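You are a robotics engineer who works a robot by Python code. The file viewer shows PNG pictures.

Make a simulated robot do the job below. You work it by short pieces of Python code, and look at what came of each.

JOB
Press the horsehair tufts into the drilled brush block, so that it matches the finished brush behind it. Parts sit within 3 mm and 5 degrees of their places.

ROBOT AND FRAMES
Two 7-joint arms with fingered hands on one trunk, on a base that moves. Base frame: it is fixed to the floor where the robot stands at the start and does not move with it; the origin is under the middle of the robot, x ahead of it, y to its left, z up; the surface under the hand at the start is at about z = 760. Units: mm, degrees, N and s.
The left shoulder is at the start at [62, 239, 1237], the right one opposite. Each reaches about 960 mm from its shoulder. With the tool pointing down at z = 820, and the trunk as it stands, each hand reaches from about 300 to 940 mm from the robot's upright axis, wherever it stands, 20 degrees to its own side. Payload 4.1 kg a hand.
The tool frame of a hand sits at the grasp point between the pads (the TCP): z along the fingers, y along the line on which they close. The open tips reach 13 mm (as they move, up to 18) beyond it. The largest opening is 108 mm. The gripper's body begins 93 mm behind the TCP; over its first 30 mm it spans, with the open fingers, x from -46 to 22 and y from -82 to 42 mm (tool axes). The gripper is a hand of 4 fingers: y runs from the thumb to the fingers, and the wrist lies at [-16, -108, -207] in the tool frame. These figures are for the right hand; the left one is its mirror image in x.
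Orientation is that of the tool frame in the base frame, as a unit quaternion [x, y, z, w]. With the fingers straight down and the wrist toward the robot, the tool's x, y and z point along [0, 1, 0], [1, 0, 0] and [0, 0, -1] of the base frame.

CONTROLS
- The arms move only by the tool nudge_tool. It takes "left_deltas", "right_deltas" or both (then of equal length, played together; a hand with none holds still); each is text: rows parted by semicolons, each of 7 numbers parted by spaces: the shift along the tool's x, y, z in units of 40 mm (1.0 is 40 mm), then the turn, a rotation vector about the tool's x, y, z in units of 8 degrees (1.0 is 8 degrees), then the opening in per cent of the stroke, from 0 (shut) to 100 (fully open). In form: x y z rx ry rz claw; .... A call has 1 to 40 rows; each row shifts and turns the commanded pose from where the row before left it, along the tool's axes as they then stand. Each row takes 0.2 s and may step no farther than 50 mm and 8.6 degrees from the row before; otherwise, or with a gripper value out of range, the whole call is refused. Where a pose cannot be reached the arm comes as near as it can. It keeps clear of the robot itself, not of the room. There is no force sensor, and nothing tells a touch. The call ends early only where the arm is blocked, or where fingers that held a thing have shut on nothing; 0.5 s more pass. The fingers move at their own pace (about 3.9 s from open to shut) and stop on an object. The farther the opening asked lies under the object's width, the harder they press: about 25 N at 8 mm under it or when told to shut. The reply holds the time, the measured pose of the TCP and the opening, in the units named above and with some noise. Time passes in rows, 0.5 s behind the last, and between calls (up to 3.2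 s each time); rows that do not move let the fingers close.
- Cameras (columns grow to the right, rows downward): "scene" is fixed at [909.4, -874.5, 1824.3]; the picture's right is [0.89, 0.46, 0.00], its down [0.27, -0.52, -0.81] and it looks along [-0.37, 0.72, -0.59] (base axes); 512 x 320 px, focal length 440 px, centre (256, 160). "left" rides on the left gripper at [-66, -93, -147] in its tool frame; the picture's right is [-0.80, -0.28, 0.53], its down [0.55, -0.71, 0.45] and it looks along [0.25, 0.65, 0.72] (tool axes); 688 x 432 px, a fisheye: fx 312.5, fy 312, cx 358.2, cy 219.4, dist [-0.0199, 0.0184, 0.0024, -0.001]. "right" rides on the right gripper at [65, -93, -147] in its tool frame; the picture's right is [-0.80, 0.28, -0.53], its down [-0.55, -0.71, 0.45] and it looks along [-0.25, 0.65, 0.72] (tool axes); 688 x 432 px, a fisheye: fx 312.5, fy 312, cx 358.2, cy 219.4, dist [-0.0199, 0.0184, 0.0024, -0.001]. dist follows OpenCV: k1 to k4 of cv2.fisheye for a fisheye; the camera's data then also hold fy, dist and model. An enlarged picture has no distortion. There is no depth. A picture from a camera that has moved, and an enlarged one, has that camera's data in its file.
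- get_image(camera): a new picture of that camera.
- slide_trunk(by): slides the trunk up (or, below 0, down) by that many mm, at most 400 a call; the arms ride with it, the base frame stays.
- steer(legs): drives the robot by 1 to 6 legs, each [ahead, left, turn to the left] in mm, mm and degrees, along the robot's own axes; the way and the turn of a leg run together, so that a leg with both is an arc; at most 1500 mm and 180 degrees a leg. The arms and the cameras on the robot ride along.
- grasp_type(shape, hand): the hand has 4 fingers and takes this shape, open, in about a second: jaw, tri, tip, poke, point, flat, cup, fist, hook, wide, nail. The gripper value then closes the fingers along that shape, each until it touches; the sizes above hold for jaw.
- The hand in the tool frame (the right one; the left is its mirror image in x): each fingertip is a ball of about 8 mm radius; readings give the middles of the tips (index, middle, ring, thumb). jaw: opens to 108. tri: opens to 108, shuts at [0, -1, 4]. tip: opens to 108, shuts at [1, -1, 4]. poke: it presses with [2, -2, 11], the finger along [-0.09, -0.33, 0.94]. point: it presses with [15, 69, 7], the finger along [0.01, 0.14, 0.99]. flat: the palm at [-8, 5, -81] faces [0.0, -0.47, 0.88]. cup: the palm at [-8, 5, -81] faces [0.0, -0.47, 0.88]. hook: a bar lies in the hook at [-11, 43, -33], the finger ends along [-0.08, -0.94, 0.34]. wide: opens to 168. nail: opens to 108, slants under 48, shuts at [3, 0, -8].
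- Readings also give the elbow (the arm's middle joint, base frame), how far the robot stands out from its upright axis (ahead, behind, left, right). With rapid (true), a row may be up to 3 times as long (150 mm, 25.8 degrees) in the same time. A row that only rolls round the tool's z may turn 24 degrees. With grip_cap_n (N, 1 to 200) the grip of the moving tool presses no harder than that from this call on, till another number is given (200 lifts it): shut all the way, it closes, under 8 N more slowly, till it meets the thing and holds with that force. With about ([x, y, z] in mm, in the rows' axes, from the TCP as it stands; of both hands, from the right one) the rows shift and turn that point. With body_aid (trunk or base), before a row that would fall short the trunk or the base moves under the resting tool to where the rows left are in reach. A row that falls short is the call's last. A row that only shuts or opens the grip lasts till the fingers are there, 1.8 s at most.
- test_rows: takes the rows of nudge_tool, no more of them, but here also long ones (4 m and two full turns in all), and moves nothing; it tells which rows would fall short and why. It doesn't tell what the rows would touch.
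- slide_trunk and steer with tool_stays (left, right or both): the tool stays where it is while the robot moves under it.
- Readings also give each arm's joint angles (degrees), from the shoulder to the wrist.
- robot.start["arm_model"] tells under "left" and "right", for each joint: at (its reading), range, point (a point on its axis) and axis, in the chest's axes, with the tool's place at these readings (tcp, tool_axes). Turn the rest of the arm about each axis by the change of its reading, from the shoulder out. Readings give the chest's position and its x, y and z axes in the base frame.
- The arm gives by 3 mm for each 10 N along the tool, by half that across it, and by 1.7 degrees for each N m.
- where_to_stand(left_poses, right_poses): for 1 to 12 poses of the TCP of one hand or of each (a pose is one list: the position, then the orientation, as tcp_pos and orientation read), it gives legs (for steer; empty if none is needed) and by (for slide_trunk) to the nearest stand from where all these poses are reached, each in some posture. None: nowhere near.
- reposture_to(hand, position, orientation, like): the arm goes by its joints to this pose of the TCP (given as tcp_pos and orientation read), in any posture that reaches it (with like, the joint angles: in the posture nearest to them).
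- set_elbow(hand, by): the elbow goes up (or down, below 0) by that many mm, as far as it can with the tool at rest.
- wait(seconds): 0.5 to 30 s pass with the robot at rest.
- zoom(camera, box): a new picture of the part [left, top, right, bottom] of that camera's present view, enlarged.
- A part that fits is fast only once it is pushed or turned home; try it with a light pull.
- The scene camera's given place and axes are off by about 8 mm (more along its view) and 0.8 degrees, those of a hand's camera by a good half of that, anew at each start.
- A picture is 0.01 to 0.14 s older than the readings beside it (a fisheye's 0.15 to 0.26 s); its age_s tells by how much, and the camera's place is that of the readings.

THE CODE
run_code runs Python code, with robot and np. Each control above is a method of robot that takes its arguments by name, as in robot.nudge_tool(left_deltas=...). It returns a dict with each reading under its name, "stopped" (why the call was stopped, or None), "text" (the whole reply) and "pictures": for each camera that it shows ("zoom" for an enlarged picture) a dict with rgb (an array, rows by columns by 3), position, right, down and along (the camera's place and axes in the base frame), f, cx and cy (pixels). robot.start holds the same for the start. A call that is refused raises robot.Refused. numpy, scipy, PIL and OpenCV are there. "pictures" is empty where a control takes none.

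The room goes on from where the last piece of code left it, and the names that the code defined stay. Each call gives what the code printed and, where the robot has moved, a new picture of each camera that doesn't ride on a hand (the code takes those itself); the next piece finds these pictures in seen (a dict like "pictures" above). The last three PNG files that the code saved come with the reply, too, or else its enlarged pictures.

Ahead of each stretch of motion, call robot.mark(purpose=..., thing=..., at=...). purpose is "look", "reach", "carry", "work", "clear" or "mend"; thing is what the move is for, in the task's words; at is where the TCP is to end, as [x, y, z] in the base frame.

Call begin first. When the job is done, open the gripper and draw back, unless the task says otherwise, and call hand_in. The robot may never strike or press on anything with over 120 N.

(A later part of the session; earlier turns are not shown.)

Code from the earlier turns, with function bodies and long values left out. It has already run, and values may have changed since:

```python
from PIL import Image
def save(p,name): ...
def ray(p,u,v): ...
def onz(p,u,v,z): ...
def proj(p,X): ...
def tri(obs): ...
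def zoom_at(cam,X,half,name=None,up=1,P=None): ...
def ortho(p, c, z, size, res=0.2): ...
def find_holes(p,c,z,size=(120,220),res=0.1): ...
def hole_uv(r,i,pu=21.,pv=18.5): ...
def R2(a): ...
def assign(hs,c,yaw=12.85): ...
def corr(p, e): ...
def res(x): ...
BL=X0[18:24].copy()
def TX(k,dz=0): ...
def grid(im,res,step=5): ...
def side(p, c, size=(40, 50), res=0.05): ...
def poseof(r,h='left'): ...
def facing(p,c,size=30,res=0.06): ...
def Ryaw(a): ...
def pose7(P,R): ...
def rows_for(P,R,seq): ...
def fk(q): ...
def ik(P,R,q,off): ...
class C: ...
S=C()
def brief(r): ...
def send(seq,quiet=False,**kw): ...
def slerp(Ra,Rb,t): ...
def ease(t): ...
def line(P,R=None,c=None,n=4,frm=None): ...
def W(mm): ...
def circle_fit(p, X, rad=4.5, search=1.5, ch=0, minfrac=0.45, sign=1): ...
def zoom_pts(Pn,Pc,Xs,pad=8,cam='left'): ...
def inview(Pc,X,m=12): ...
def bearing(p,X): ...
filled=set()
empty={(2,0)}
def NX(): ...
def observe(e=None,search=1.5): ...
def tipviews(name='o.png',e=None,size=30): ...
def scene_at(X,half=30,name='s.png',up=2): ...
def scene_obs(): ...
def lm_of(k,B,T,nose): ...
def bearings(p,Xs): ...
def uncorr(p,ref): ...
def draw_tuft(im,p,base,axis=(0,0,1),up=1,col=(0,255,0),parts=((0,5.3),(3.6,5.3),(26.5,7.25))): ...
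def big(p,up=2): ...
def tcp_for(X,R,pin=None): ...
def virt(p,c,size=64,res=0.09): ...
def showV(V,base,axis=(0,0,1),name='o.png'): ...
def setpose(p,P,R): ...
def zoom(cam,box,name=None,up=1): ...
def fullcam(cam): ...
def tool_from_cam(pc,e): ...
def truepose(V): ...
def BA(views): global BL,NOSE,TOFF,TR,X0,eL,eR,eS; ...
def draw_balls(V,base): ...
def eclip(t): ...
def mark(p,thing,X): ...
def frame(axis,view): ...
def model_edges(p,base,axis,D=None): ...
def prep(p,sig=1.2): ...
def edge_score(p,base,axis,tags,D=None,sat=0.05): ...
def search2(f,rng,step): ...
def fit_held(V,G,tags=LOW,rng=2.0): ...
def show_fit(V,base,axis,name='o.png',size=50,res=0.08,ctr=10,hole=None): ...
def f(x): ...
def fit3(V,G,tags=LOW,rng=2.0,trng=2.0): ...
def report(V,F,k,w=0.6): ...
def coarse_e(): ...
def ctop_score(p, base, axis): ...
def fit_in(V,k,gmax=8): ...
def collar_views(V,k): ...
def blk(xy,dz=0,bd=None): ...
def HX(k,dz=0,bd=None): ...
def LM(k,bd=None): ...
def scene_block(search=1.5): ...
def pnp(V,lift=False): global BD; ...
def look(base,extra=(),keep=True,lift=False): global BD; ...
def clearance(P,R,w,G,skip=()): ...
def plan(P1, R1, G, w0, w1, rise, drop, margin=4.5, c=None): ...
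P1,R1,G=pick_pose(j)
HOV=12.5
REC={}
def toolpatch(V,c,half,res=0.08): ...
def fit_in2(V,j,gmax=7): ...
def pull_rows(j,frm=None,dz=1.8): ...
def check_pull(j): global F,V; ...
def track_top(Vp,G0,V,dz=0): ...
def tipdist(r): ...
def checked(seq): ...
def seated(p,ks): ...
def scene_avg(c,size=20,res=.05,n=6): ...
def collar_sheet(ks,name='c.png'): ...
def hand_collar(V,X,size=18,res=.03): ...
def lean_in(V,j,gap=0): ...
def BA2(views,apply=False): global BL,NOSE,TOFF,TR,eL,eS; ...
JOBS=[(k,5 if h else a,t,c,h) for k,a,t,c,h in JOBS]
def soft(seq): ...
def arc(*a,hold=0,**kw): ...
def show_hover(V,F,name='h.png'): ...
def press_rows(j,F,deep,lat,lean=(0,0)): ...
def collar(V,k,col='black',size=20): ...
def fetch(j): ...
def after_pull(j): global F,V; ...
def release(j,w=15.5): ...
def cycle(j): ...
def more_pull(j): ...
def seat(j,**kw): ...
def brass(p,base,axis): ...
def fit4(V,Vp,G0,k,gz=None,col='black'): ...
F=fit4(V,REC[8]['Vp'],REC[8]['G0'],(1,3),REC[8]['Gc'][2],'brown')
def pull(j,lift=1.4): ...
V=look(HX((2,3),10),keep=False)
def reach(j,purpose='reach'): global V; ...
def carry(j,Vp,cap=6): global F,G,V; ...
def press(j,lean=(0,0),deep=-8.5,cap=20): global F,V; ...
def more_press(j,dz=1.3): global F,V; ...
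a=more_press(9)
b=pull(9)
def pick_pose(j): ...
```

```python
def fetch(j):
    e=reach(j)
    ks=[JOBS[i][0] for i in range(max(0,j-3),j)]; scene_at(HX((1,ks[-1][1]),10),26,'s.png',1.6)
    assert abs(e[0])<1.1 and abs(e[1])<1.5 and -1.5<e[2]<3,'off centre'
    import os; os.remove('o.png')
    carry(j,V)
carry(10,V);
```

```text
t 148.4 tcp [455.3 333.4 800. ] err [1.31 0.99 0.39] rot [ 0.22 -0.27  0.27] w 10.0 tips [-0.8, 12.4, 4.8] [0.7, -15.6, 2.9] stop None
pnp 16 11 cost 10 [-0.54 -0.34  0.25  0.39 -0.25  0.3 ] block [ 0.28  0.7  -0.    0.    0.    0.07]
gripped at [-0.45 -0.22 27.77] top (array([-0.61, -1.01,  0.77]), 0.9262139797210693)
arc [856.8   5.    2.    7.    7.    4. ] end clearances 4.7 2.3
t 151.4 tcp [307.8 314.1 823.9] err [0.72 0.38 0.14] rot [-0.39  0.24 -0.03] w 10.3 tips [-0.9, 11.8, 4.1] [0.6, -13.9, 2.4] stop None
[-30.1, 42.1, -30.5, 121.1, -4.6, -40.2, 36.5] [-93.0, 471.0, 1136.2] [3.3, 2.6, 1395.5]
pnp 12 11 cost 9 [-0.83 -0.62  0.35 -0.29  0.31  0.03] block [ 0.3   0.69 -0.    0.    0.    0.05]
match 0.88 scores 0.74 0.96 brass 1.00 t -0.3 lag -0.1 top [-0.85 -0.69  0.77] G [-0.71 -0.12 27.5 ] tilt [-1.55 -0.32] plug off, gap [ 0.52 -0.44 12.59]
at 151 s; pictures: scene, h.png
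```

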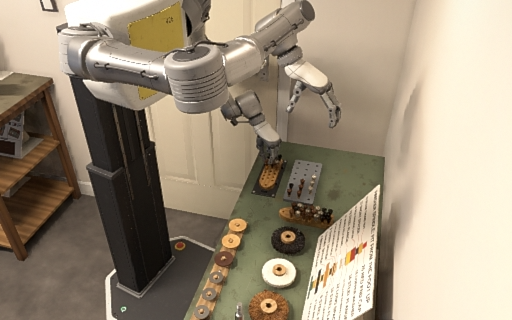

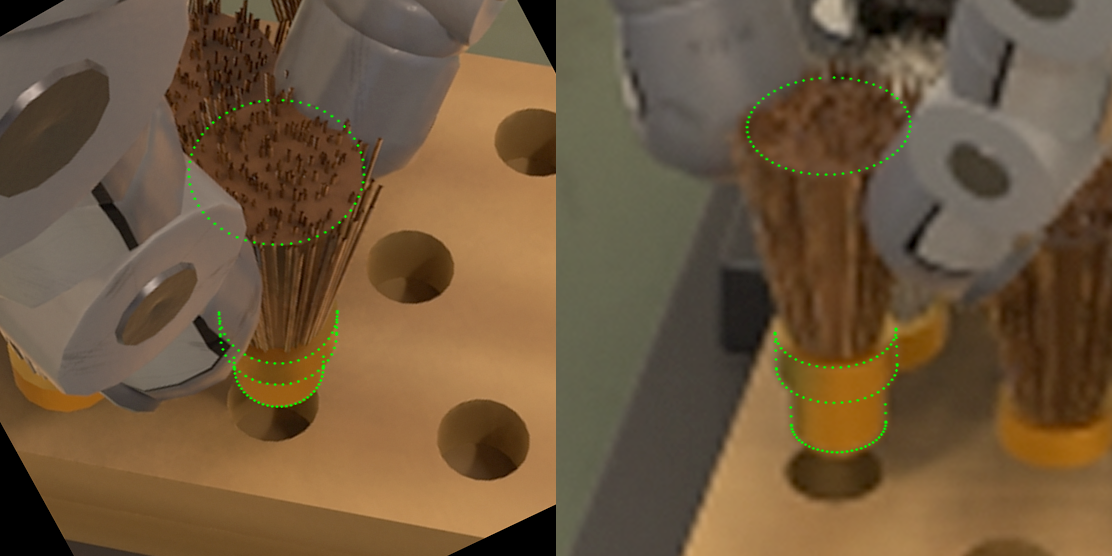

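```python
def cycle(j):
    a=press(j)
    if F['gap']>=.3 and F['gap']<1.2: a=more_press(j)
    b=pull(j,1.6); Image.fromarray(np.vstack([a,b])).save('p.png')
    assert REC[j]['lift']>.25 and REC[j]['gap']<.5,'check the pull'
    release(j); fetch(j+1)
cycle(10)
```

```text
t 152.6 tcp [308.4 315.3 816.9] err [0.91 0.95 1.44] rot [-0.33  0.11 -0.02] w 10.3 tips [-0.9, 11.8, 4.1] [0.6, -13.9, 2.4] stop None
t 154.3 tcp [309.6 315.8 808.4] err [3.41 0.75 6.74] rot [-0.29 -0.3  -0.18] w 10.2 tips [-0.9, 11.8, 4.1] [0.0, -12.2, 2.5] stop None
pnp 12 10 cost 15 [ 0.75 -1.01  7.79 -0.19 -0.11 -0.03] block [ 0.3   0.58 -0.    0.    0.    0.09]
(0, 3) collar gap by top 0.60 (0.53), by bottom 0.50 (0.61), by scene -0.35 (0.74)
deflection [ 1.58 -0.39  7.44] [ 1.3 -0.7  0. ] G [-1.29 -0.55 24.9 ]
top off [ 1.19 -0.57] match 0.87 by outline [ 1.68 -0.8 ] 0.27 lean deg [ 2.34 -1.12] top in tool [-1.78  0.19 -2.12]
t 155.4 tcp [309.4 315.6 808.2] err [3.91 0.15 7.84] rot [-0.22 -0.39 -0.19] w 10.2 tips [-0.9, 11.8, 4.1] [0.0, -12.2, 2.5] stop None
pnp 12 10 cost 17 [ 1.44 -1.57  8.86 -0.19 -0.19 -0.07] block [ 0.31  0.58 -0.    0.    0.    0.06]
(0, 3) collar gap by top 0.55 (0.52), by bottom -0.05 (0.60), by scene -0.35 (0.77)
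deflection [ 2.27 -0.96  8.51] G [-1.12 -0.6  24.96]
top off [ 1.14 -0.63] match 0.86 by outline [ 1.48 -1.11] 0.29 lean deg [ 2.26 -1.24] top in tool [-1.67  0.15 -2.05]
t 156.9 tcp [308.8 314.2 811.9] err [ 1.36 -0.66 -0.32] rot [-0.24  0.18 -0.02] w 9.0 tips [-1.4, 11.6, 5.0] [0.0, -13.9, 3.7] stop None
pnp 12 9 cost 11 [-0.86 -1.11  0.47 -0.19  0.19  0.03] block [-0.22  0.37  0.69 -0.26  1.22 -0.02]
(0, 3) collar gap by top 0.20 (0.61), by bottom 0.25 (0.66), by scene -0.15 (0.75)
block lifted at the hole by 1.10 G [-1.16 -0.53 27.37] bias change [-0.03 -0.49  0.11]
top off [ 0.16 -0.09] match 0.88 by outline [ 0.95 -0.38] 0.33 lean deg [ 0.32 -0.18] top in tool [-1.18 -0.49  0.37]
t 158.6 tcp [307.8 315.6 812.8] err [1.1  0.77 2.17] rot [-0.24  0.18 -0.02] w 14.5 tips [-1.1, 16.3, 5.3] [0.5, -16.8, 3.4] stop None
arc [831.6   3.    2.    8.    8.    4. ] end clearances 1.0 3.0
t 161.5 tcp [490.7 338.3 800.6] err [ 0.76 -0.19 -0.84] rot [-0.19  0.13 -0.21] w 20.2 tips [-0.2, 17.4, 3.9] [0.6, -17.9, 2.8] stop None
[-6.7, 25.4, -23.8, 100.7, -7.7, -58.1, 51.8] [51.3, 389.8, 1041.6] [4.9, 0.9, 1394.6]
pnp 9 9 cost 7 [-1.03 -1.27 -0.22 -0.32  0.18 -0.2 ] block [-0.65  0.54  0.    0.    0.   -0.04]
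tuft in tool [ 3.07  0.46 29.12] wanted [ 2.7 -0.4 29.8]
t 162.6 tcp [490.6 338.5 800.7] err [ 0.66  0.01 -0.74] rot [-0.35  0.11 -0.21] w 11.7 tips [-1.9, 14.8, 3.4] [-0.5, -12.8, 2.9] stop None
pnp 8 10 cost 5 [-1.03 -0.82 -0.44 -0.25  0.11 -0.2 ] block [-0.68  0.53  0.    0.   -0.    0.  ]
gripped at [ 2.62  0.29 28.91] top (array([2.99, 0.94, 1.91]), 0.9217830300331116)
arc [862.6   5.    2.    7.    7.    4. ] end clearances 4.8 1.7
t 165.6 tcp [328.1 306.3 825.3] err [ 0.38  0.5  -0.28] rot [ 0.07  0.02 -0.01] w 12.7 tips [-1.3, 13.1, 3.7] [-0.5, -12.8, 2.9] stop None
[-29.3, 24.8, -26.8, 119.5, -20.7, -57.5, 54.7] [-103.2, 376.6, 1079.6] [3.2, 1.4, 1396.1]
pnp 15 10 cost 5 [-0.67 -0.68 -0.11 -0.03  0.23  0.03] block [-0.67  0.53 -0.    0.   -0.   -0.03]
match 0.89 scores 0.52 1.01 brass 0.98 t -0.6 lag -0.1 top [3.07 1.1  1.91] G [ 2.67  0.13 28.43] tilt [1.63 1.13] plug off, gap [ 0.91  0.58 13.01]
at 166 s; pictures: scene, p.png, s.png, h.png
```

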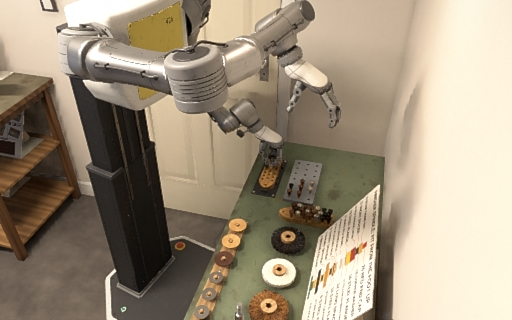

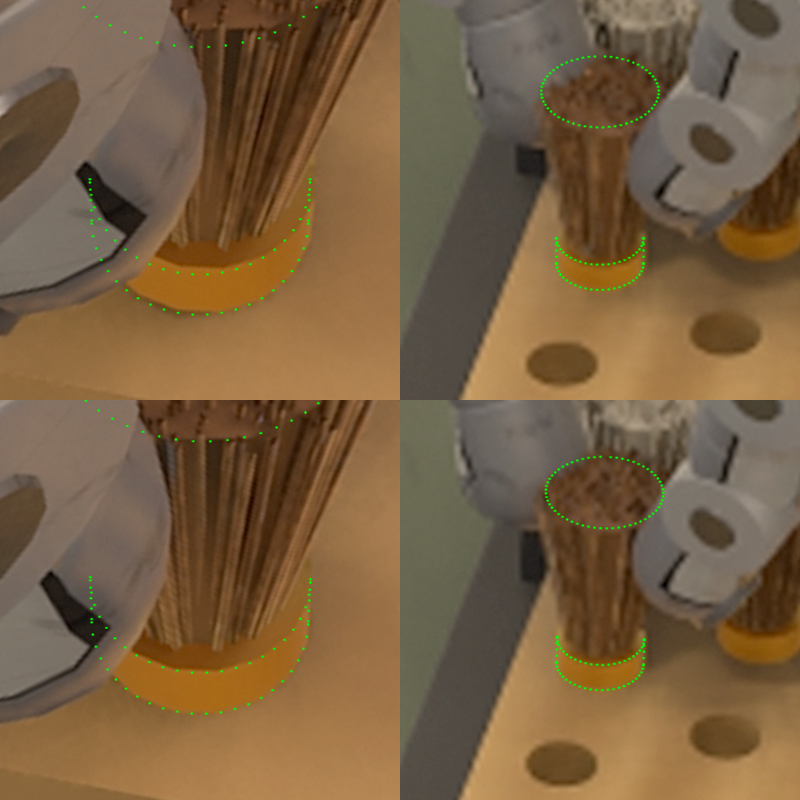

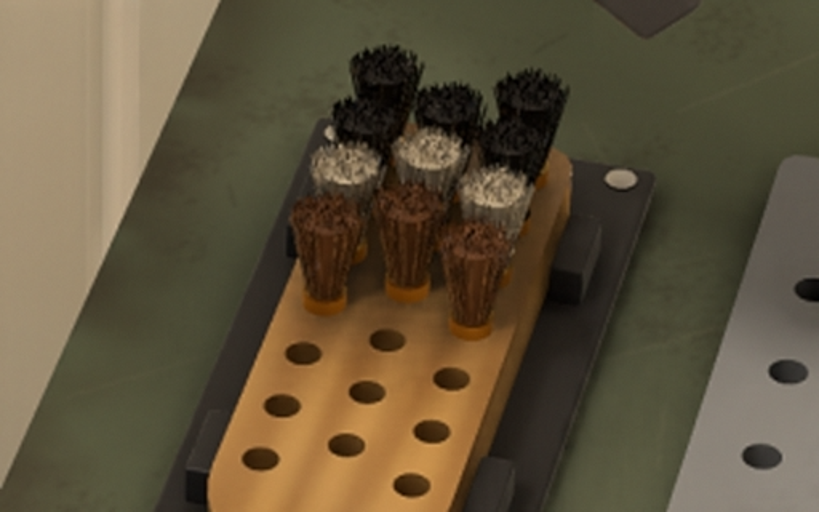

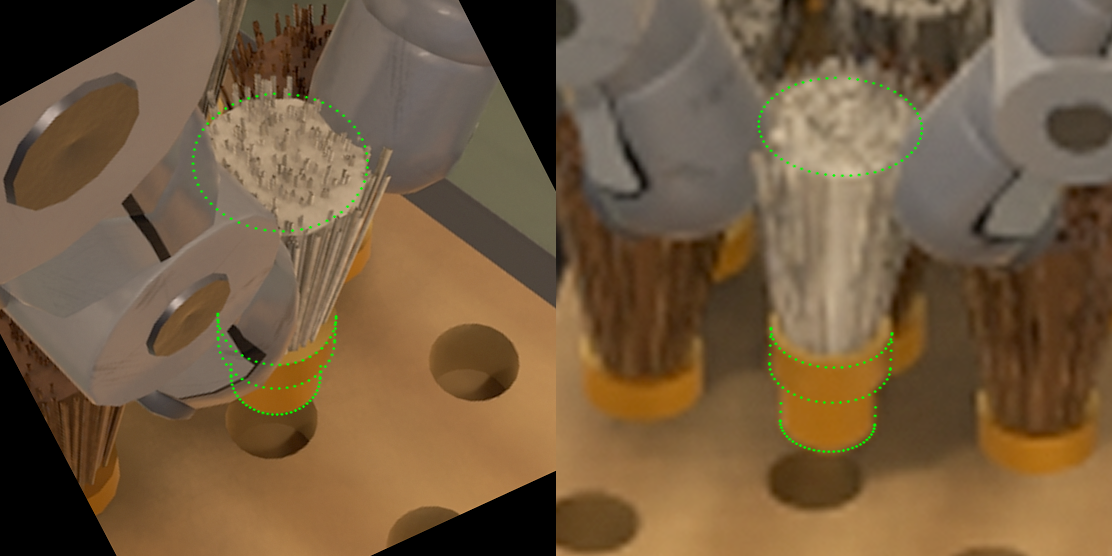

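```python
_collar=collar
def collar(V,k,col='black'):
    c=_collar(V,k,col); g=float(np.median([c['gt'],c['gb'],c['gs']])+c['gs'])/2; c['G']=c['G']+[0,0,c['gap']-g]; c['gap']=g; return c
def press(j,lean=(0,0),deep=-9.3,cap=22):
    global V,F
    k=JOBS[j][0]
    assert F['s1']>.42 and F['ss']>.7 and F['q']>.45 and np.linalg.norm(F['off'][:2])<3.5 and np.degrees(np.linalg.norm(F['axis'][:2]))<6,'check the fit'
    a=JOBS[j][1]; lat=np.array([2.0,.1,0] if a>15 else [2.2,-1.0,0] if a<0 else [1.8,-.8,0])
    seq=press_rows(j,F,deep,lat,lean); mark('work',JOBS[j][3]+' horsehair tuft',REC[j]['seat'])
    send(seq[:4]); seq=[(seq[3][0]*.8+seq[4][0]*.2,seq[3][1],0)]+seq[4:]
    r=send(seq,grip_cap_n=cap); filled.add(k)
    V=look(HX(k),keep=False); F=collar(V,k,JOBS[j][3]); REC[j]['Vpress']=V; print('deflection',V['tP']-V['cP']-REC[j]['hovbias'],REC[j]['lat'],'G',F['G'])
    Image.fromarray(F['im']).save('p.png')
    return F['im']
cycle(11)
```

```text
t 166.7 tcp [326.2 302.2 817. ] err [ 0.4  -2.33  0.17] rot [ 0.02  0.02 -0.17] w 12.8 tips [-1.3, 13.1, 3.7] [-0.5, -12.8, 2.9] stop None
t 168.3 tcp [326.2 304.1 809.4] err [ 2.2  -1.23  6.17] rot [-0.11 -0.16 -0.11] w 11.7 tips [-1.9, 13.4, 3.5] [-1.3, -11.1, 2.3] stop None
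pnp 15 9 cost 11 [ 0.83 -2.71  6.69  0.12 -0.07 -0.  ] block [-0.68  0.47 -0.    0.   -0.    0.03]
(1, 2) collar gap by top -0.70 (0.24), by bottom -0.20 (0.45), by scene -0.05 (0.79)
deflection [ 1.5  -2.02  6.8 ] [ 1.8 -0.8  0. ] G [ 3.68  0.67 26.09]
top off [ 0.7  -1.09] match 0.82 by outline [ 0.61 -1.58] 0.24 lean deg [ 1.39 -2.14] top in tool [ 2.64  1.88 -1.02]
t 169.8 tcp [324.8 305.2 812.4] err [-1.12 -0.07 -1.26] rot [-0.07  0.09 -0.1 ] w 12.2 tips [-1.4, 12.9, 4.2] [-0.3, -12.9, 2.8] stop None
pnp 15 9 cost 8 [-0.91 -1.66 -0.36  0.01  0.29 -0.07] block [-0.76  0.71  1.29 -0.92 -0.27  0.01]
(1, 2) collar gap by top -0.60 (0.44), by bottom 0.10 (0.46), by scene 0.15 (0.79)
block lifted at the hole by 1.47 G [ 3.03  0.32 27.72] bias change [-0.24 -0.98 -0.25]
top off [-0.09 -0.47] match 0.88 by outline [-0.6  -0.44] 0.30 lean deg [-0.18 -0.92] top in tool [3.29 0.79 0.73]
t 170.6 tcp [327.3 304.3 811.4] err [ 1.16 -1.01 -0.29] rot [-0.07  0.09 -0.1 ] w 16.3 tips [-1.5, 13.9, 4.3] [0.5, -13.7, 2.4] stop None
Traceback (most recent call last):
  File "code77", line 16, in <module>
    cycle(11)
    ~~~~~^^^^
  File "code76", line 7, in cycle
    release(j); fetch(j+1)
    ~~~~~~~^^^
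  File "code59", line 10, in release
    assert tipdist(r)>28,'not open yet'
           ^^^^^^^^^^^^^
AssertionError: not open yet
at 171 s; pictures: scene, p.png
```

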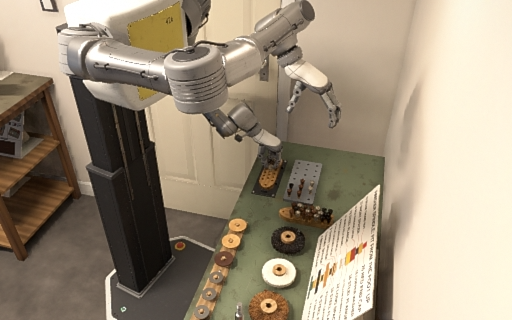

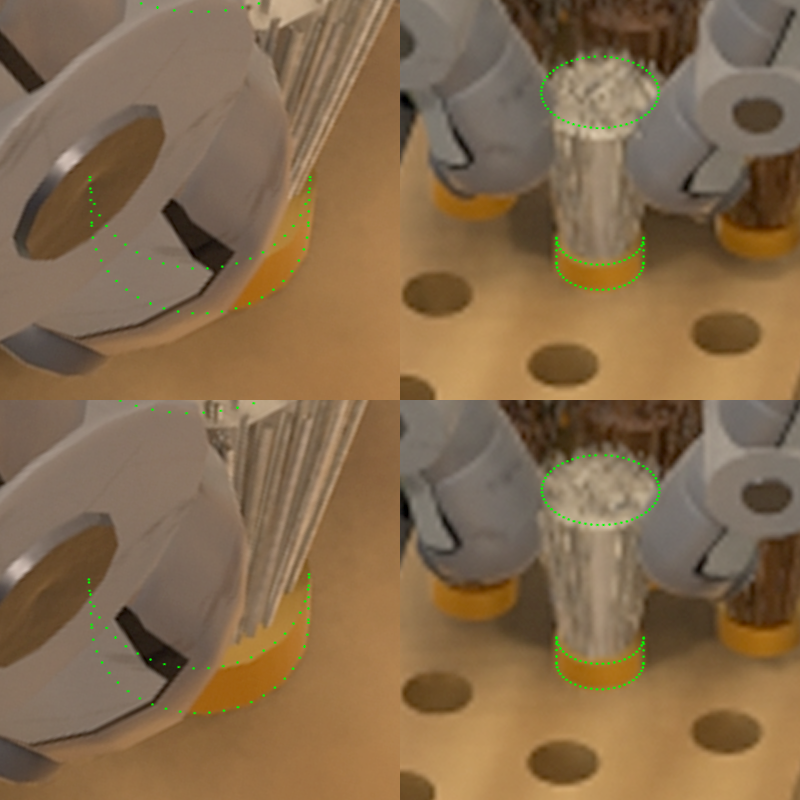

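```python
V=look(HX((1,2)),keep=False); draw_balls(V,HX((1,2)))
t=robot.test_rows(left_deltas='0 0 0 0 0 0 14.35'); print(t['text'])
```

```text
pnp 15 9 cost 10 [-0.03 -2.06  0.3  -0.01  0.36 -0.06] block [-0.38  0.65 -0.   -0.   -0.    0.22]
every row is in reach
left fingertips at the last pose, as now bent (base frame): [[340.0, 308.0, 807.0], [319.0, 311.0, 871.0], [310.0, 327.0, 879.0], [313.0, 300.0, 808.0]]
at 171 s; pictures: scene, o.png
```

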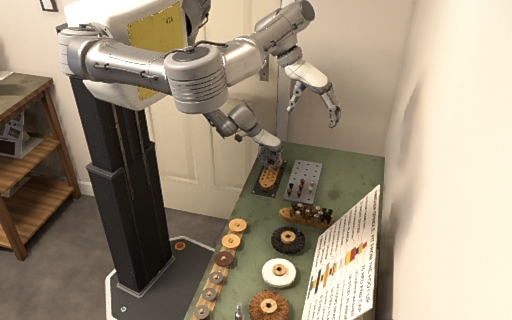

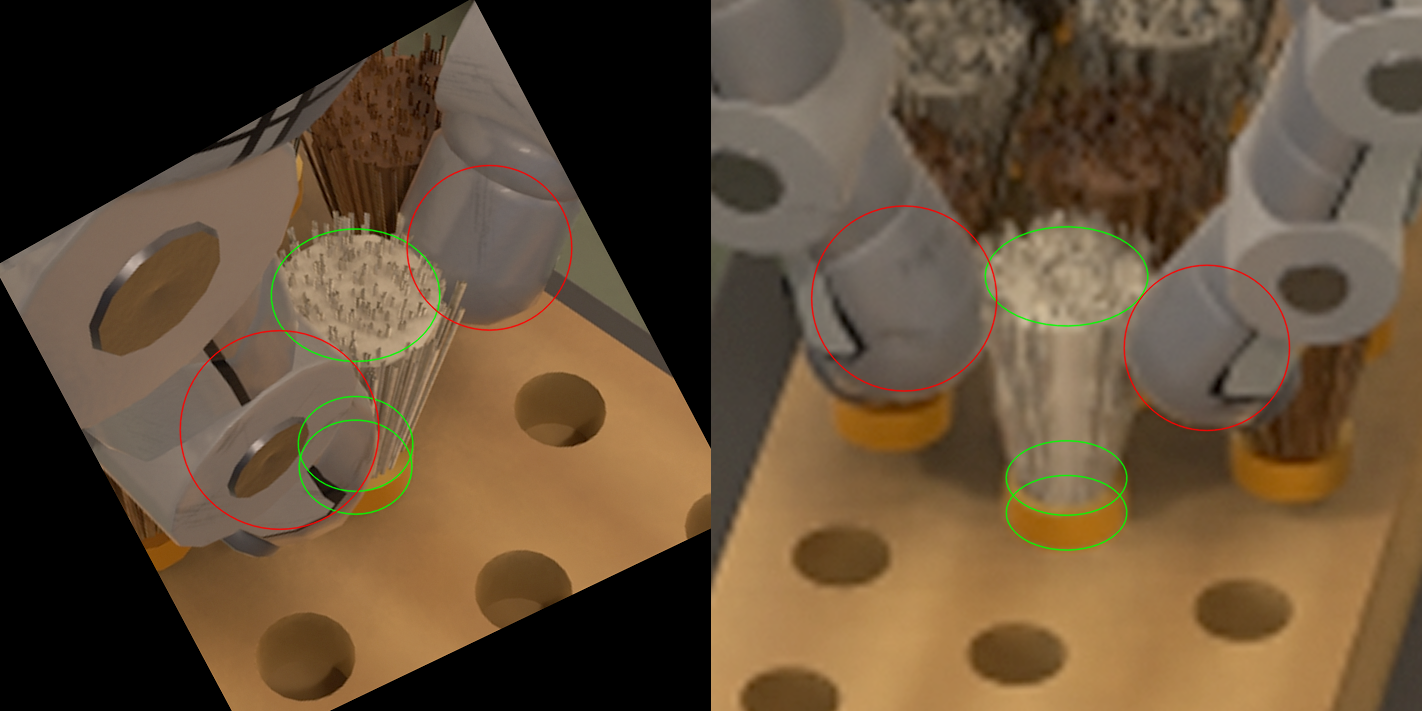

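```python
def reach(j,purpose='reach'):
    global V
    P1,R1,G=pick_pose(j); t=JOBS[j][2]; w=19
    seq=plan(P1,R1,None,15,w,14,14,c=W(w))
    if JOBS[j-1][4]:
        b=-S.R[:,0]*2.5; seq=[(S.P+b*.6+[0,0,1.5],S.R,S.c)]+[(p+b*f,r_,c) for (p,r_,c),f in zip(seq,[1,1,.8,.4]+[0]*40)]
    seq=checked(seq+[seq[-1]])
    mark(purpose,JOBS[j][3]+' horsehair tuft',P1)
    r=send(seq); print(r['left_joint angles'],r['left_elbow'],r['chest position'])
    V=look(TX(t)); P,R=truepose(V); g=(TX(t)-P)@R; print('tuft in tool',g,'wanted',G); draw_balls(V,TX(t))
    return g-G
release.__defaults__=(16.,)
fetch(12)
c=collar(V,(1,2),'white'); Image.fromarray(c['im']).save('c.png')
```

```text
arc [832.7   3.    2.    7.    7.    4. ] end clearances -1.7 2.5
t 173.5 tcp [463.5 299.5 800.2] err [ 1.14  0.07 -0.09] rot [-0.05  0.15 -0.08] w 20.7 tips [-0.5, 17.1, 2.7] [0.1, -18.3, 3.3] stop None
[-8.6, 14.1, -24.1, 100.2, -24.6, -70.5, 68.4] [39.3, 318.5, 1021.1] [4.3, 1.0, 1395.4]
pnp 5 9 cost 3 [-0.57 -0.9   0.19  0.06  0.08  0.  ] block [-0.75  0.53  0.   -0.   -0.    0.07]
tuft in tool [ 0.61 -0.4  28.4 ] wanted [ 0.4 -0.4 28.2]
t 174.8 tcp [463.2 299.6 800.3] err [0.84 0.17 0.01] rot [-0.05  0.15 -0.08] w 13.3 tips [-0.5, 13.1, 4.2] [-0.3, -13.7, 2.5] stop None
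pnp 5 9 cost 1 [-0.82 -0.12 -0.5   0.02  0.07 -0.  ] block [-0.73  0.54  0.   -0.   -0.    0.04]
gripped at [-0.14 -0.69 27.71] top (array([-0.35,  0.32,  0.71]), 0.8606202006340027)
arc [845.4   4.    2.    6.    6.    3. ] end clearances 4.8 3.0
t 177.7 tcp [347.8 300.9 823.9] err [ 1.06 -0.9  -0.53] rot [-0.07  0.09 -0.08] w 12.2 tips [-0.5, 13.1, 4.2] [-0.3, -13.7, 2.5] stop None
[-25.0, 16.3, -26.5, 115.4, -30.1, -70.1, 68.8] [-74.7, 325.1, 1051.6] [3.4, 0.9, 1395.8]
pnp 20 9 cost 3 [-0.22 -0.97 -0.16 -0.06  0.17  0.  ] block [-0.69  0.55 -0.    0.    0.   -0.02]
match 0.82 scores 0.65 0.89 brass 1.00 t -0.6 lag -0.0 top [-0.43  0.56  0.71] G [-0.44 -1.14 27.17] tilt [2.83 1.53] plug off, gap [ 0.   -1.32 13.1 ]
(1, 2) collar gap by top -0.15 (0.70), by bottom 0.05 (0.79), by scene 0.20 (0.73)
at 178 s; pictures: scene, s.png, h.png, c.png
```

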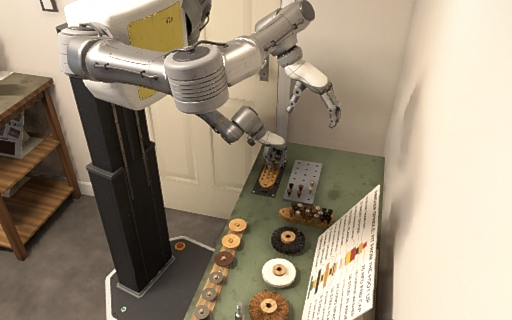

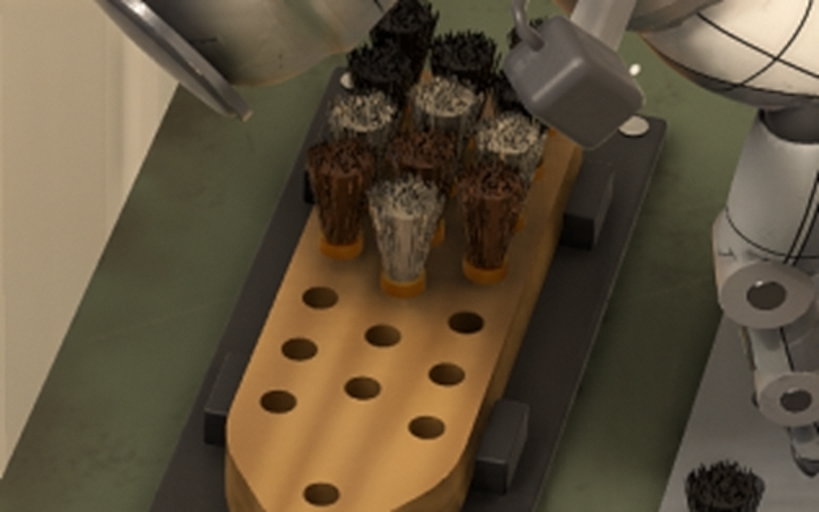

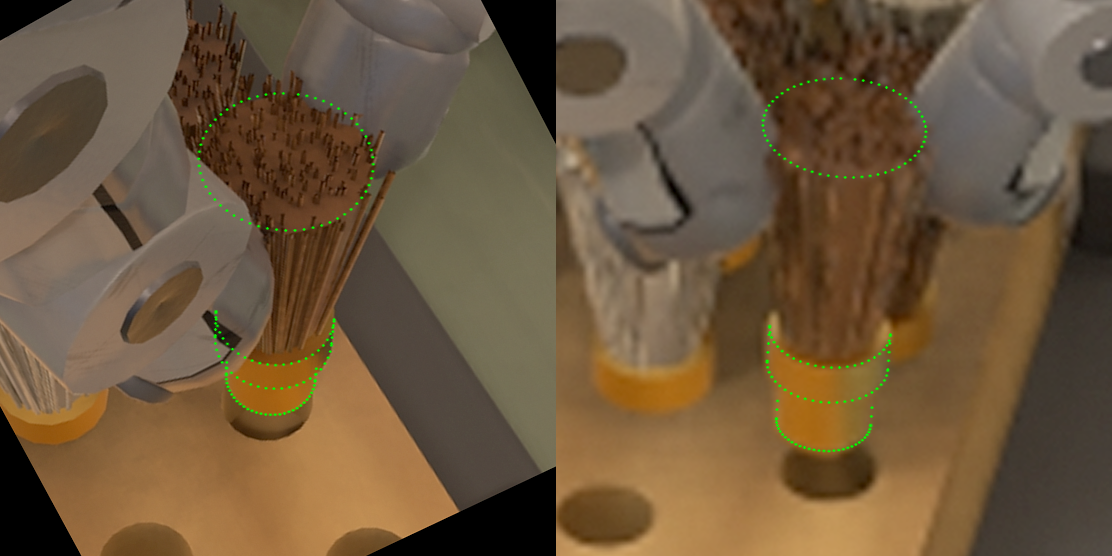

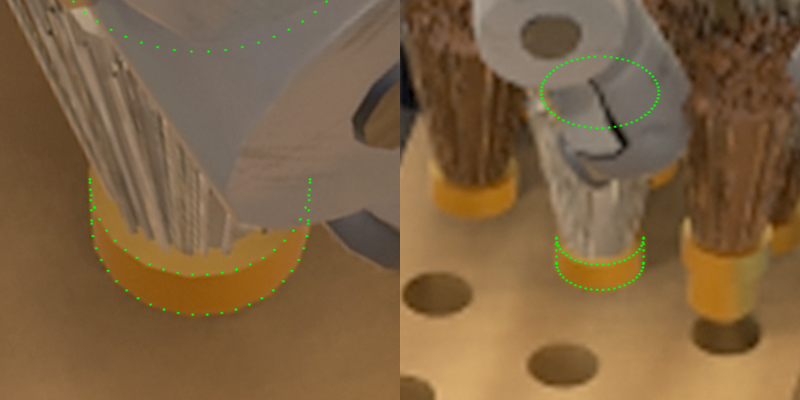

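```python
def release(j,w=16):
    d,q=lean_in(REC[j]['Vpull'],j,max(0,REC[j]['gap']))
    if q<.5: d=np.zeros(3)
    k=JOBS[j][0]; d=d+(HX(k,27)-HX(k))*[1,1,0]
    dz=max(0.3,REC[j].get('lift',0))+.7
    Pd=S.P-[0,0,dz]-np.clip(d,-1.5,1.5)
    mark('clear',JOBS[j][3]+' horsehair tuft',Pd)
    r=send([(Pd+[0,0,.1],S.R,0),(Pd,S.R,W(w)),(Pd,S.R,W(w))])
    assert tipdist(r)>28 or r['left_width']>14.5,'not open yet'
cycle(12)
```

```text
t 179.0 tcp [345.3 300.7 816.1] err [ 0.25 -1.5   0.44] rot [-0.03 -0.14  0.13] w 10.7 tips [-0.5, 13.1, 4.2] [0.3, -12.7, 3.6] stop None
t 180.8 tcp [343.6 301.1 808.6] err [ 0.55 -1.    6.54] rot [ 0.09 -0.44 -0.13] w 11.4 tips [-1.0, 12.3, 3.6] [-0.9, -12.4, 2.0] stop None
pnp 19 8 cost 14 [ 1.36 -1.29  6.81  0.11 -0.25 -0.04] block [-0.64  0.41 -0.    0.    0.   -0.  ]
(2, 2) collar gap by top -0.15 (0.55), by bottom 0.05 (0.56), by scene 0.00 (0.79)
deflection [ 1.57 -0.32  6.97] [2.  0.1 0. ] G [-0.48 -0.65 24.86]
top off [ 0.03 -0.16] match 0.75 by outline [-0.15 -0.42] 0.33 lean deg [ 0.07 -0.32] top in tool [-0.89  0.88 -2.09]
t 182.3 tcp [345.3 301.6 811.2] err [-0.14 -0.88 -1.45] rot [-0.03  0.12 -0.02] w 10.7 tips [-0.7, 12.9, 4.0] [0.2, -13.8, 2.8] stop None
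pnp 20 8 cost 5 [-0.45 -1.32 -0.77 -0.05  0.09  0.01] block [-0.4   0.63  0.44  0.14 -0.95  0.26]
(2, 2) collar gap by top 0.00 (0.61), by bottom -0.05 (0.64), by scene 0.05 (0.80)
block lifted at the hole by 0.78 G [-0.35 -0.83 27.05] bias change [-0.24 -0.35 -0.61]
top off [ 0.   -0.28] match 0.80 by outline [-0.66 -0.55] 0.34 lean deg [ 0.01 -0.56] top in tool [-0.58  0.03  0.06]
t 183.3 tcp [346.5 300.8 810.8] err [ 0.62 -2.03 -0.37] rot [-0.03  0.12 -0.02] w 14.3 tips [-0.9, 14.8, 3.5] [-0.3, -15.3, 4.1] stop None
arc [832.2   3.    2.   10.   10.    4. ] end clearances 0.6 2.8
t 186.8 tcp [469.3 265.7 801. ] err [-0.67  0.04  0.48] rot [-0.09 -0.07  0.11] w 19.0 tips [-0.5, 17.7, 5.1] [0.7, -18.2, 3.0] stop None
[-3.6, 37.1, -39.1, 105.3, 2.8, -47.0, 39.6] [67.5, 454.7, 1076.6] [3.9, 1.8, 1395.6]
pnp 8 8 cost 3 [-1.1  -0.72  0.09 -0.02 -0.02  0.09] block [-0.66  0.54  0.   -0.   -0.   -0.01]
tuft in tool [ 0.75 -0.17 28.52] wanted [ 0.4 -0.4 28.2]
t 187.9 tcp [469.5 265.6 801. ] err [-0.47 -0.06  0.48] rot [-0.09 -0.07  0.11] w 10.6 tips [-1.5, 12.5, 4.9] [-0.4, -13.7, 3.5] stop None
pnp 8 8 cost 2 [-0.93 -0.41 -0.22 -0.01 -0.02  0.09] block [-0.61  0.53 -0.   -0.    0.   -0.03]
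gripped at [ 0.42 -0.28 28.21] top (array([ 0.27, -0.57,  1.21]), 0.9347136616706848)
arc [857.7   5.    2.    7.    6.    4. ] end clearances 4.8 2.7
t 190.7 tcp [310.8 292.7 825. ] err [-0.51  0.15  0.34] rot [-0.08 -0.05  0.02] w 11.7 tips [-2.2, 12.0, 4.0] [-0.4, -13.7, 3.5] stop None
[-27.2, 43.4, -35.7, 121.0, -9.4, -41.9, 43.0] [-76.7, 479.0, 1132.8] [2.9, 0.6, 1394.0]
pnp 9 7 cost 2 [-1.11 -1.1  -0.02 -0.02  0.06  0.03] block [-0.57  0.57 -0.   -0.    0.   -0.1 ]
match 0.88 scores 0.72 1.04 brass 1.00 t -0.7 lag -0.2 top [ 0.11 -0.25  1.21] G [-0.31 -0.97 27.62] tilt [0.89 0.21] plug off, gap [-0.47 -1.14 12.99]
at 191 s; pictures: scene, p.png, s.png, h.png
```

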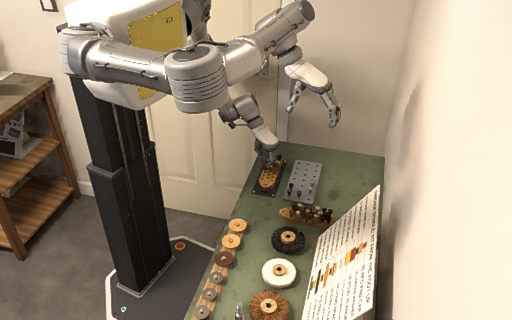

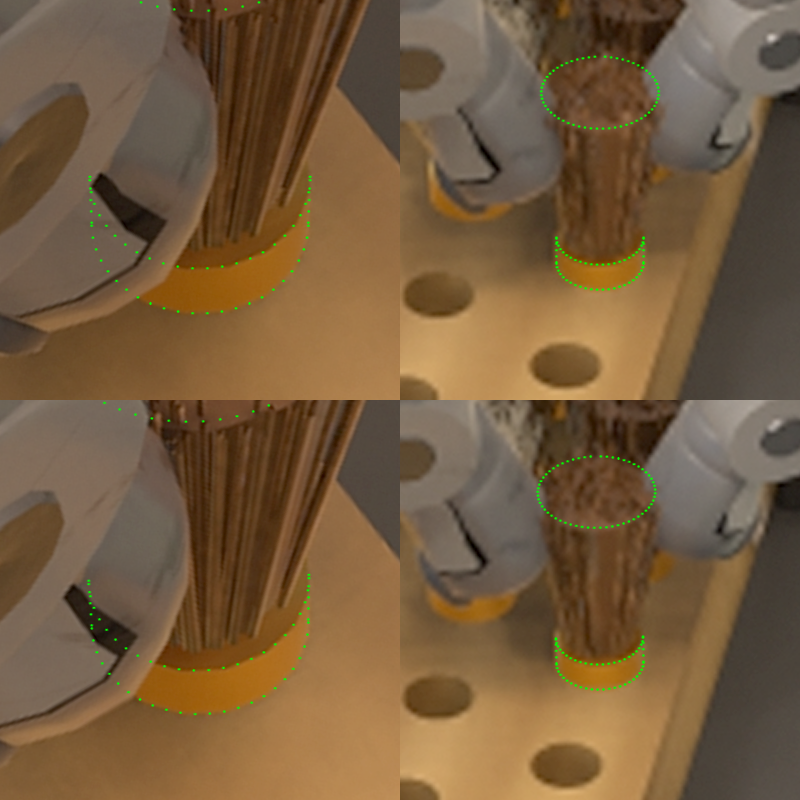

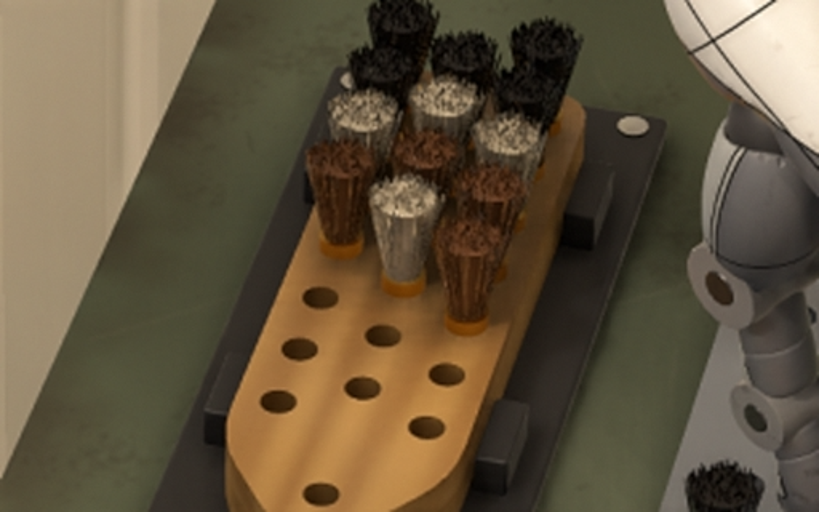

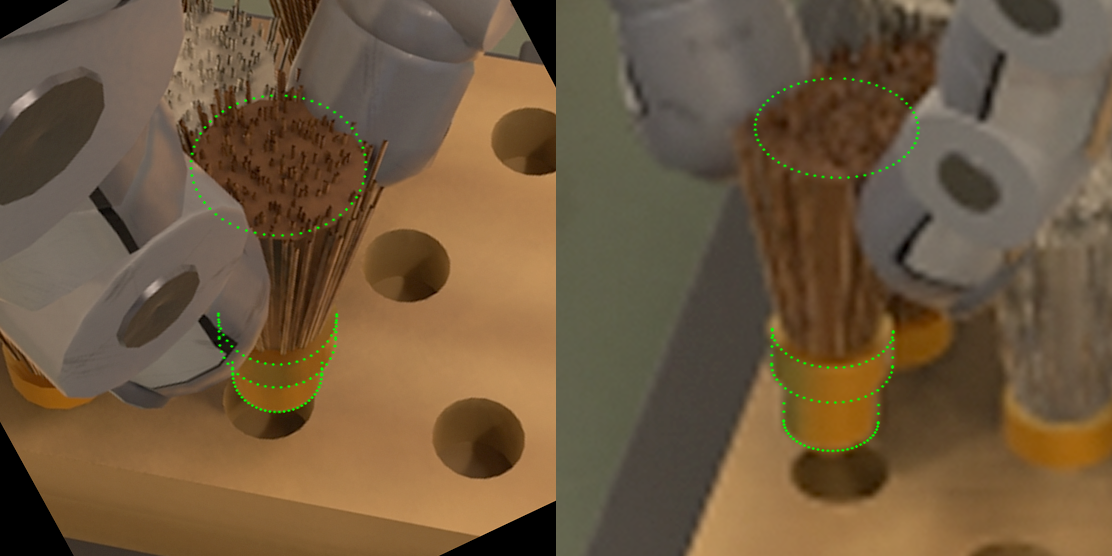

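```python
def finish(j):
    a=press(j)
    if F['gap']>=.3 and F['gap']<1.2: a=more_press(j)
    b=pull(j,1.6); Image.fromarray(np.vstack([a,b])).save('p.png')
    assert REC[j]['lift']>.25 and REC[j]['gap']<.5,'check the pull'
    release(j)
finish(13); e=reach(14); print(list(V['obs']))
```

```text
t 192.0 tcp [311.6 293.5 815.9] err [ 0.36 -0.06 -0.08] rot [ 0.11 -0.02  0.02] w 10.5 tips [-0.9, 11.3, 5.0] [-0.4, -13.7, 3.5] stop None
t 193.6 tcp [312.1 294.9 809.2] err [3.06 0.34 6.82] rot [-0.09 -0.32 -0.14] w 9.9 tips [-0.6, 11.6, 4.2] [-0.3, -12.1, 2.1] stop None
pnp 7 7 cost 10 [ 0.74 -1.91  6.81  0.02 -0.17 -0.  ] block [-0.52  0.45 -0.    0.    0.   -0.09]
(0, 2) collar gap by top 0.25 (0.71), by bottom 0.00 (0.57), by scene -0.10 (0.76)
deflection [ 1.85 -0.81  6.83] [ 2.2 -1.   0. ] G [-0.55 -0.57 25.2 ]
top off [0.46 0.13] match 0.81 by outline [ 0.84 -0.39] 0.29 lean deg [0.9  0.25] top in tool [-0.13  0.33 -1.83]
t 195.1 tcp [310.7 293.4 812.5] err [-0.76 -0.3  -0.31] rot [0.05 0.23 0.02] w 8.8 tips [-0.6, 13.3, 5.3] [-0.4, -14.4, 2.7] stop None
pnp 9 7 cost 5 [-0.87 -1.2  -0.31  0.05  0.17  0.06] block [-0.47  0.59  0.7  -0.44  0.88  0.03]
(0, 2) collar gap by top 0.15 (0.57), by bottom 0.35 (0.62), by scene 0.30 (0.74)
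block lifted at the hole by 1.10 G [-0.43 -1.18 27.07] bias change [ 0.24 -0.1  -0.29]
top off [-0.08  0.05] match 0.86 by outline [ 0.39 -0.77] 0.30 lean deg [-0.17  0.1 ] top in tool [ 0.08 -0.59  0.08]
t 196.8 tcp [312.7 293.  810.5] err [ 1.57 -0.44 -0.51] rot [0.05 0.23 0.02] w 15.2 tips [-0.5, 14.8, 3.9] [0.3, -17.2, 3.1] stop None
arc [836.   3.   2.   7.   7.   4.] end clearances 0.7 1.4
t 199.5 tcp [444.4 221.6 801.9] err [ 0.64 -0.78 -0.37] rot [0.16 0.03 0.02] w 18.8 tips [-0.9, 16.9, 3.1] [1.0, -18.3, 3.4] stop None
[-10.7, 15.5, -32.7, 104.5, -23.5, -64.9, 57.7] [21.2, 325.6, 1025.3] [5.1, 0.9, 1396.5]
pnp 8 7 cost 6 [-0.51 -1.41  1.22  0.25  0.06  0.07] block [-0.25  0.59 -0.   -0.    0.    0.09]
tuft in tool [ 3.6  -0.51 31.43] wanted [ 2.7 -0.4 29.8]
[('t', (1, 5)), ('t', (1, 6)), ('t', (0, 4)), ('t', (0, 3)), ('t', (0, 6)), ('t', (0, 5)), ('t', (1, 1)), ('t', (2, 0))]
at 200 s; pictures: scene, p.png, o.png
```

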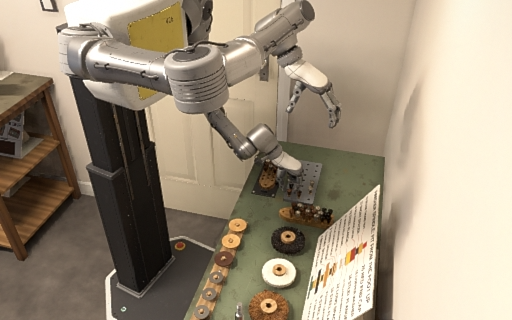

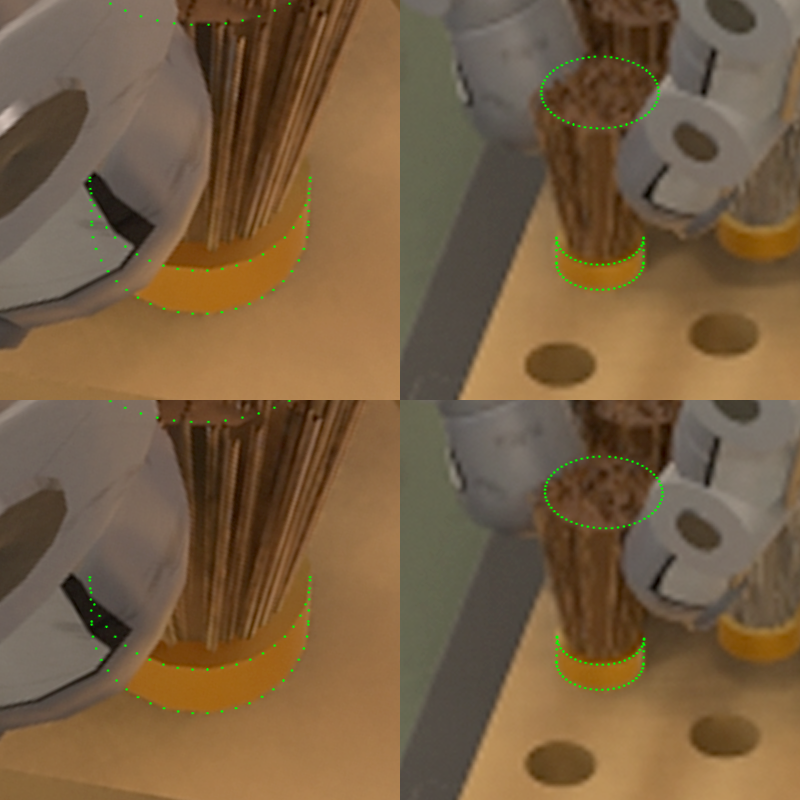

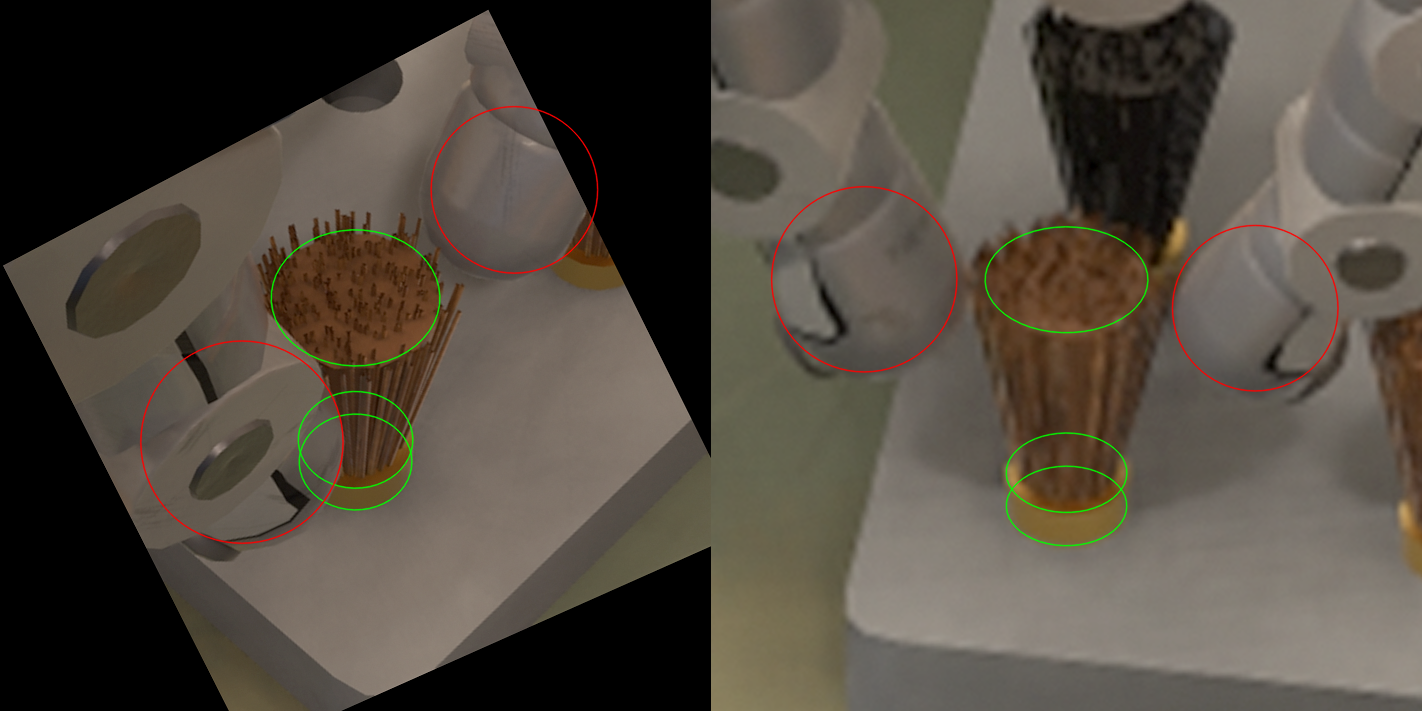

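```python
def carry(j,Vp,cap=6,trim=None):
    global V,F,G
    k,a,t,col,hard=JOBS[j]; P,R=truepose(Vp); REC[j]={'G0':(TX(t)-P)@R,'Vp':Vp}
    Pg=S.P if trim is None else S.P+S.R@np.array(trim)
    r=send(([] if trim is None else [(Pg,S.R,S.c)])+[(Pg,S.R,0)],grip_cap_n=cap)
    assert 22<tipdist(r)<29,'odd width'
    Vc=look(TX(t)); P,R=truepose(Vc); G=(TX(t)-P)@R; REC[j].update(pickbias=P-Vc['cP'],Gc=G.copy()); print('gripped at',G,'top',track_top(Vp,REC[j]['G0'],Vc,G[2]-REC[j]['G0'][2]))
    assert G[2]<31.6,'high grip'
    S.R=R
    G=np.array([G[0]-0.3,-0.7,G[2]-0.3]); empty.add(t)
    P1=HX(k,HOV)-S.R@G-(REC[j]['pickbias']+np.array([0,-.4,0.2]))
    seq=plan(P1,S.R,G,10.5,10.5,14,6); seq=checked(seq+[seq[-1]]*2)
    mark('carry',col+' horsehair tuft',P1)
    r=send(seq); print(r['left_joint angles'],r['left_elbow'],r['chest position'])
    V=look(HX(k,HOV),extra=[HX(k,-10)]); F=fit4(V,Vp,REC[j]['G0'],k,REC[j]['Gc'][2],col)
    return show_hover(V,F)
carry(14,V,trim=[.5,0,1.2]);
```

```text
t 200.8 tcp [445.6 221.5 800.4] err [ 1.99 -1.35 -0.67] rot [0.16 0.03 0.02] w 11.5 tips [-0.9, 13.3, 4.2] [0.3, -12.6, 1.9] stop None
pnp 8 7 cost 4 [-0.06 -1.1   0.26  0.23  0.03  0.03] block [-0.3   0.53 -0.   -0.   -0.    0.13]
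gripped at [ 2.98 -1.05 29.25] top (array([3.6 , 1.17, 2.25]), 0.7051787376403809)
arc [846.   4.   2.   6.   6.   3.] end clearances 2.0 1.0
t 203.7 tcp [332.4 287.3 824.5] err [ 0.5   1.81 -0.51] rot [-0.07 -0.   -0.01] w 9.3 tips [-0.9, 13.3, 4.2] [0.3, -12.6, 1.9] stop None
[-27.7, 24.3, -30.1, 118.7, -24.1, -59.6, 57.7] [-92.4, 377.6, 1072.3] [4.3, 1.3, 1395.6]
pnp 15 7 cost 5 [ 0.11  0.07  0.37 -0.01  0.04  0.03] block [-0.16  0.63 -0.    0.    0.    0.05]
match 0.69 scores 0.64 0.97 brass 1.00 t -0.5 lag 0.0 top [3.6  1.17 2.25] G [ 3.07 -1.58 28.75] tilt [4.91 2.18] plug off, gap [-1.5   1.3  12.66]
at 204 s; pictures: scene, h.png
```

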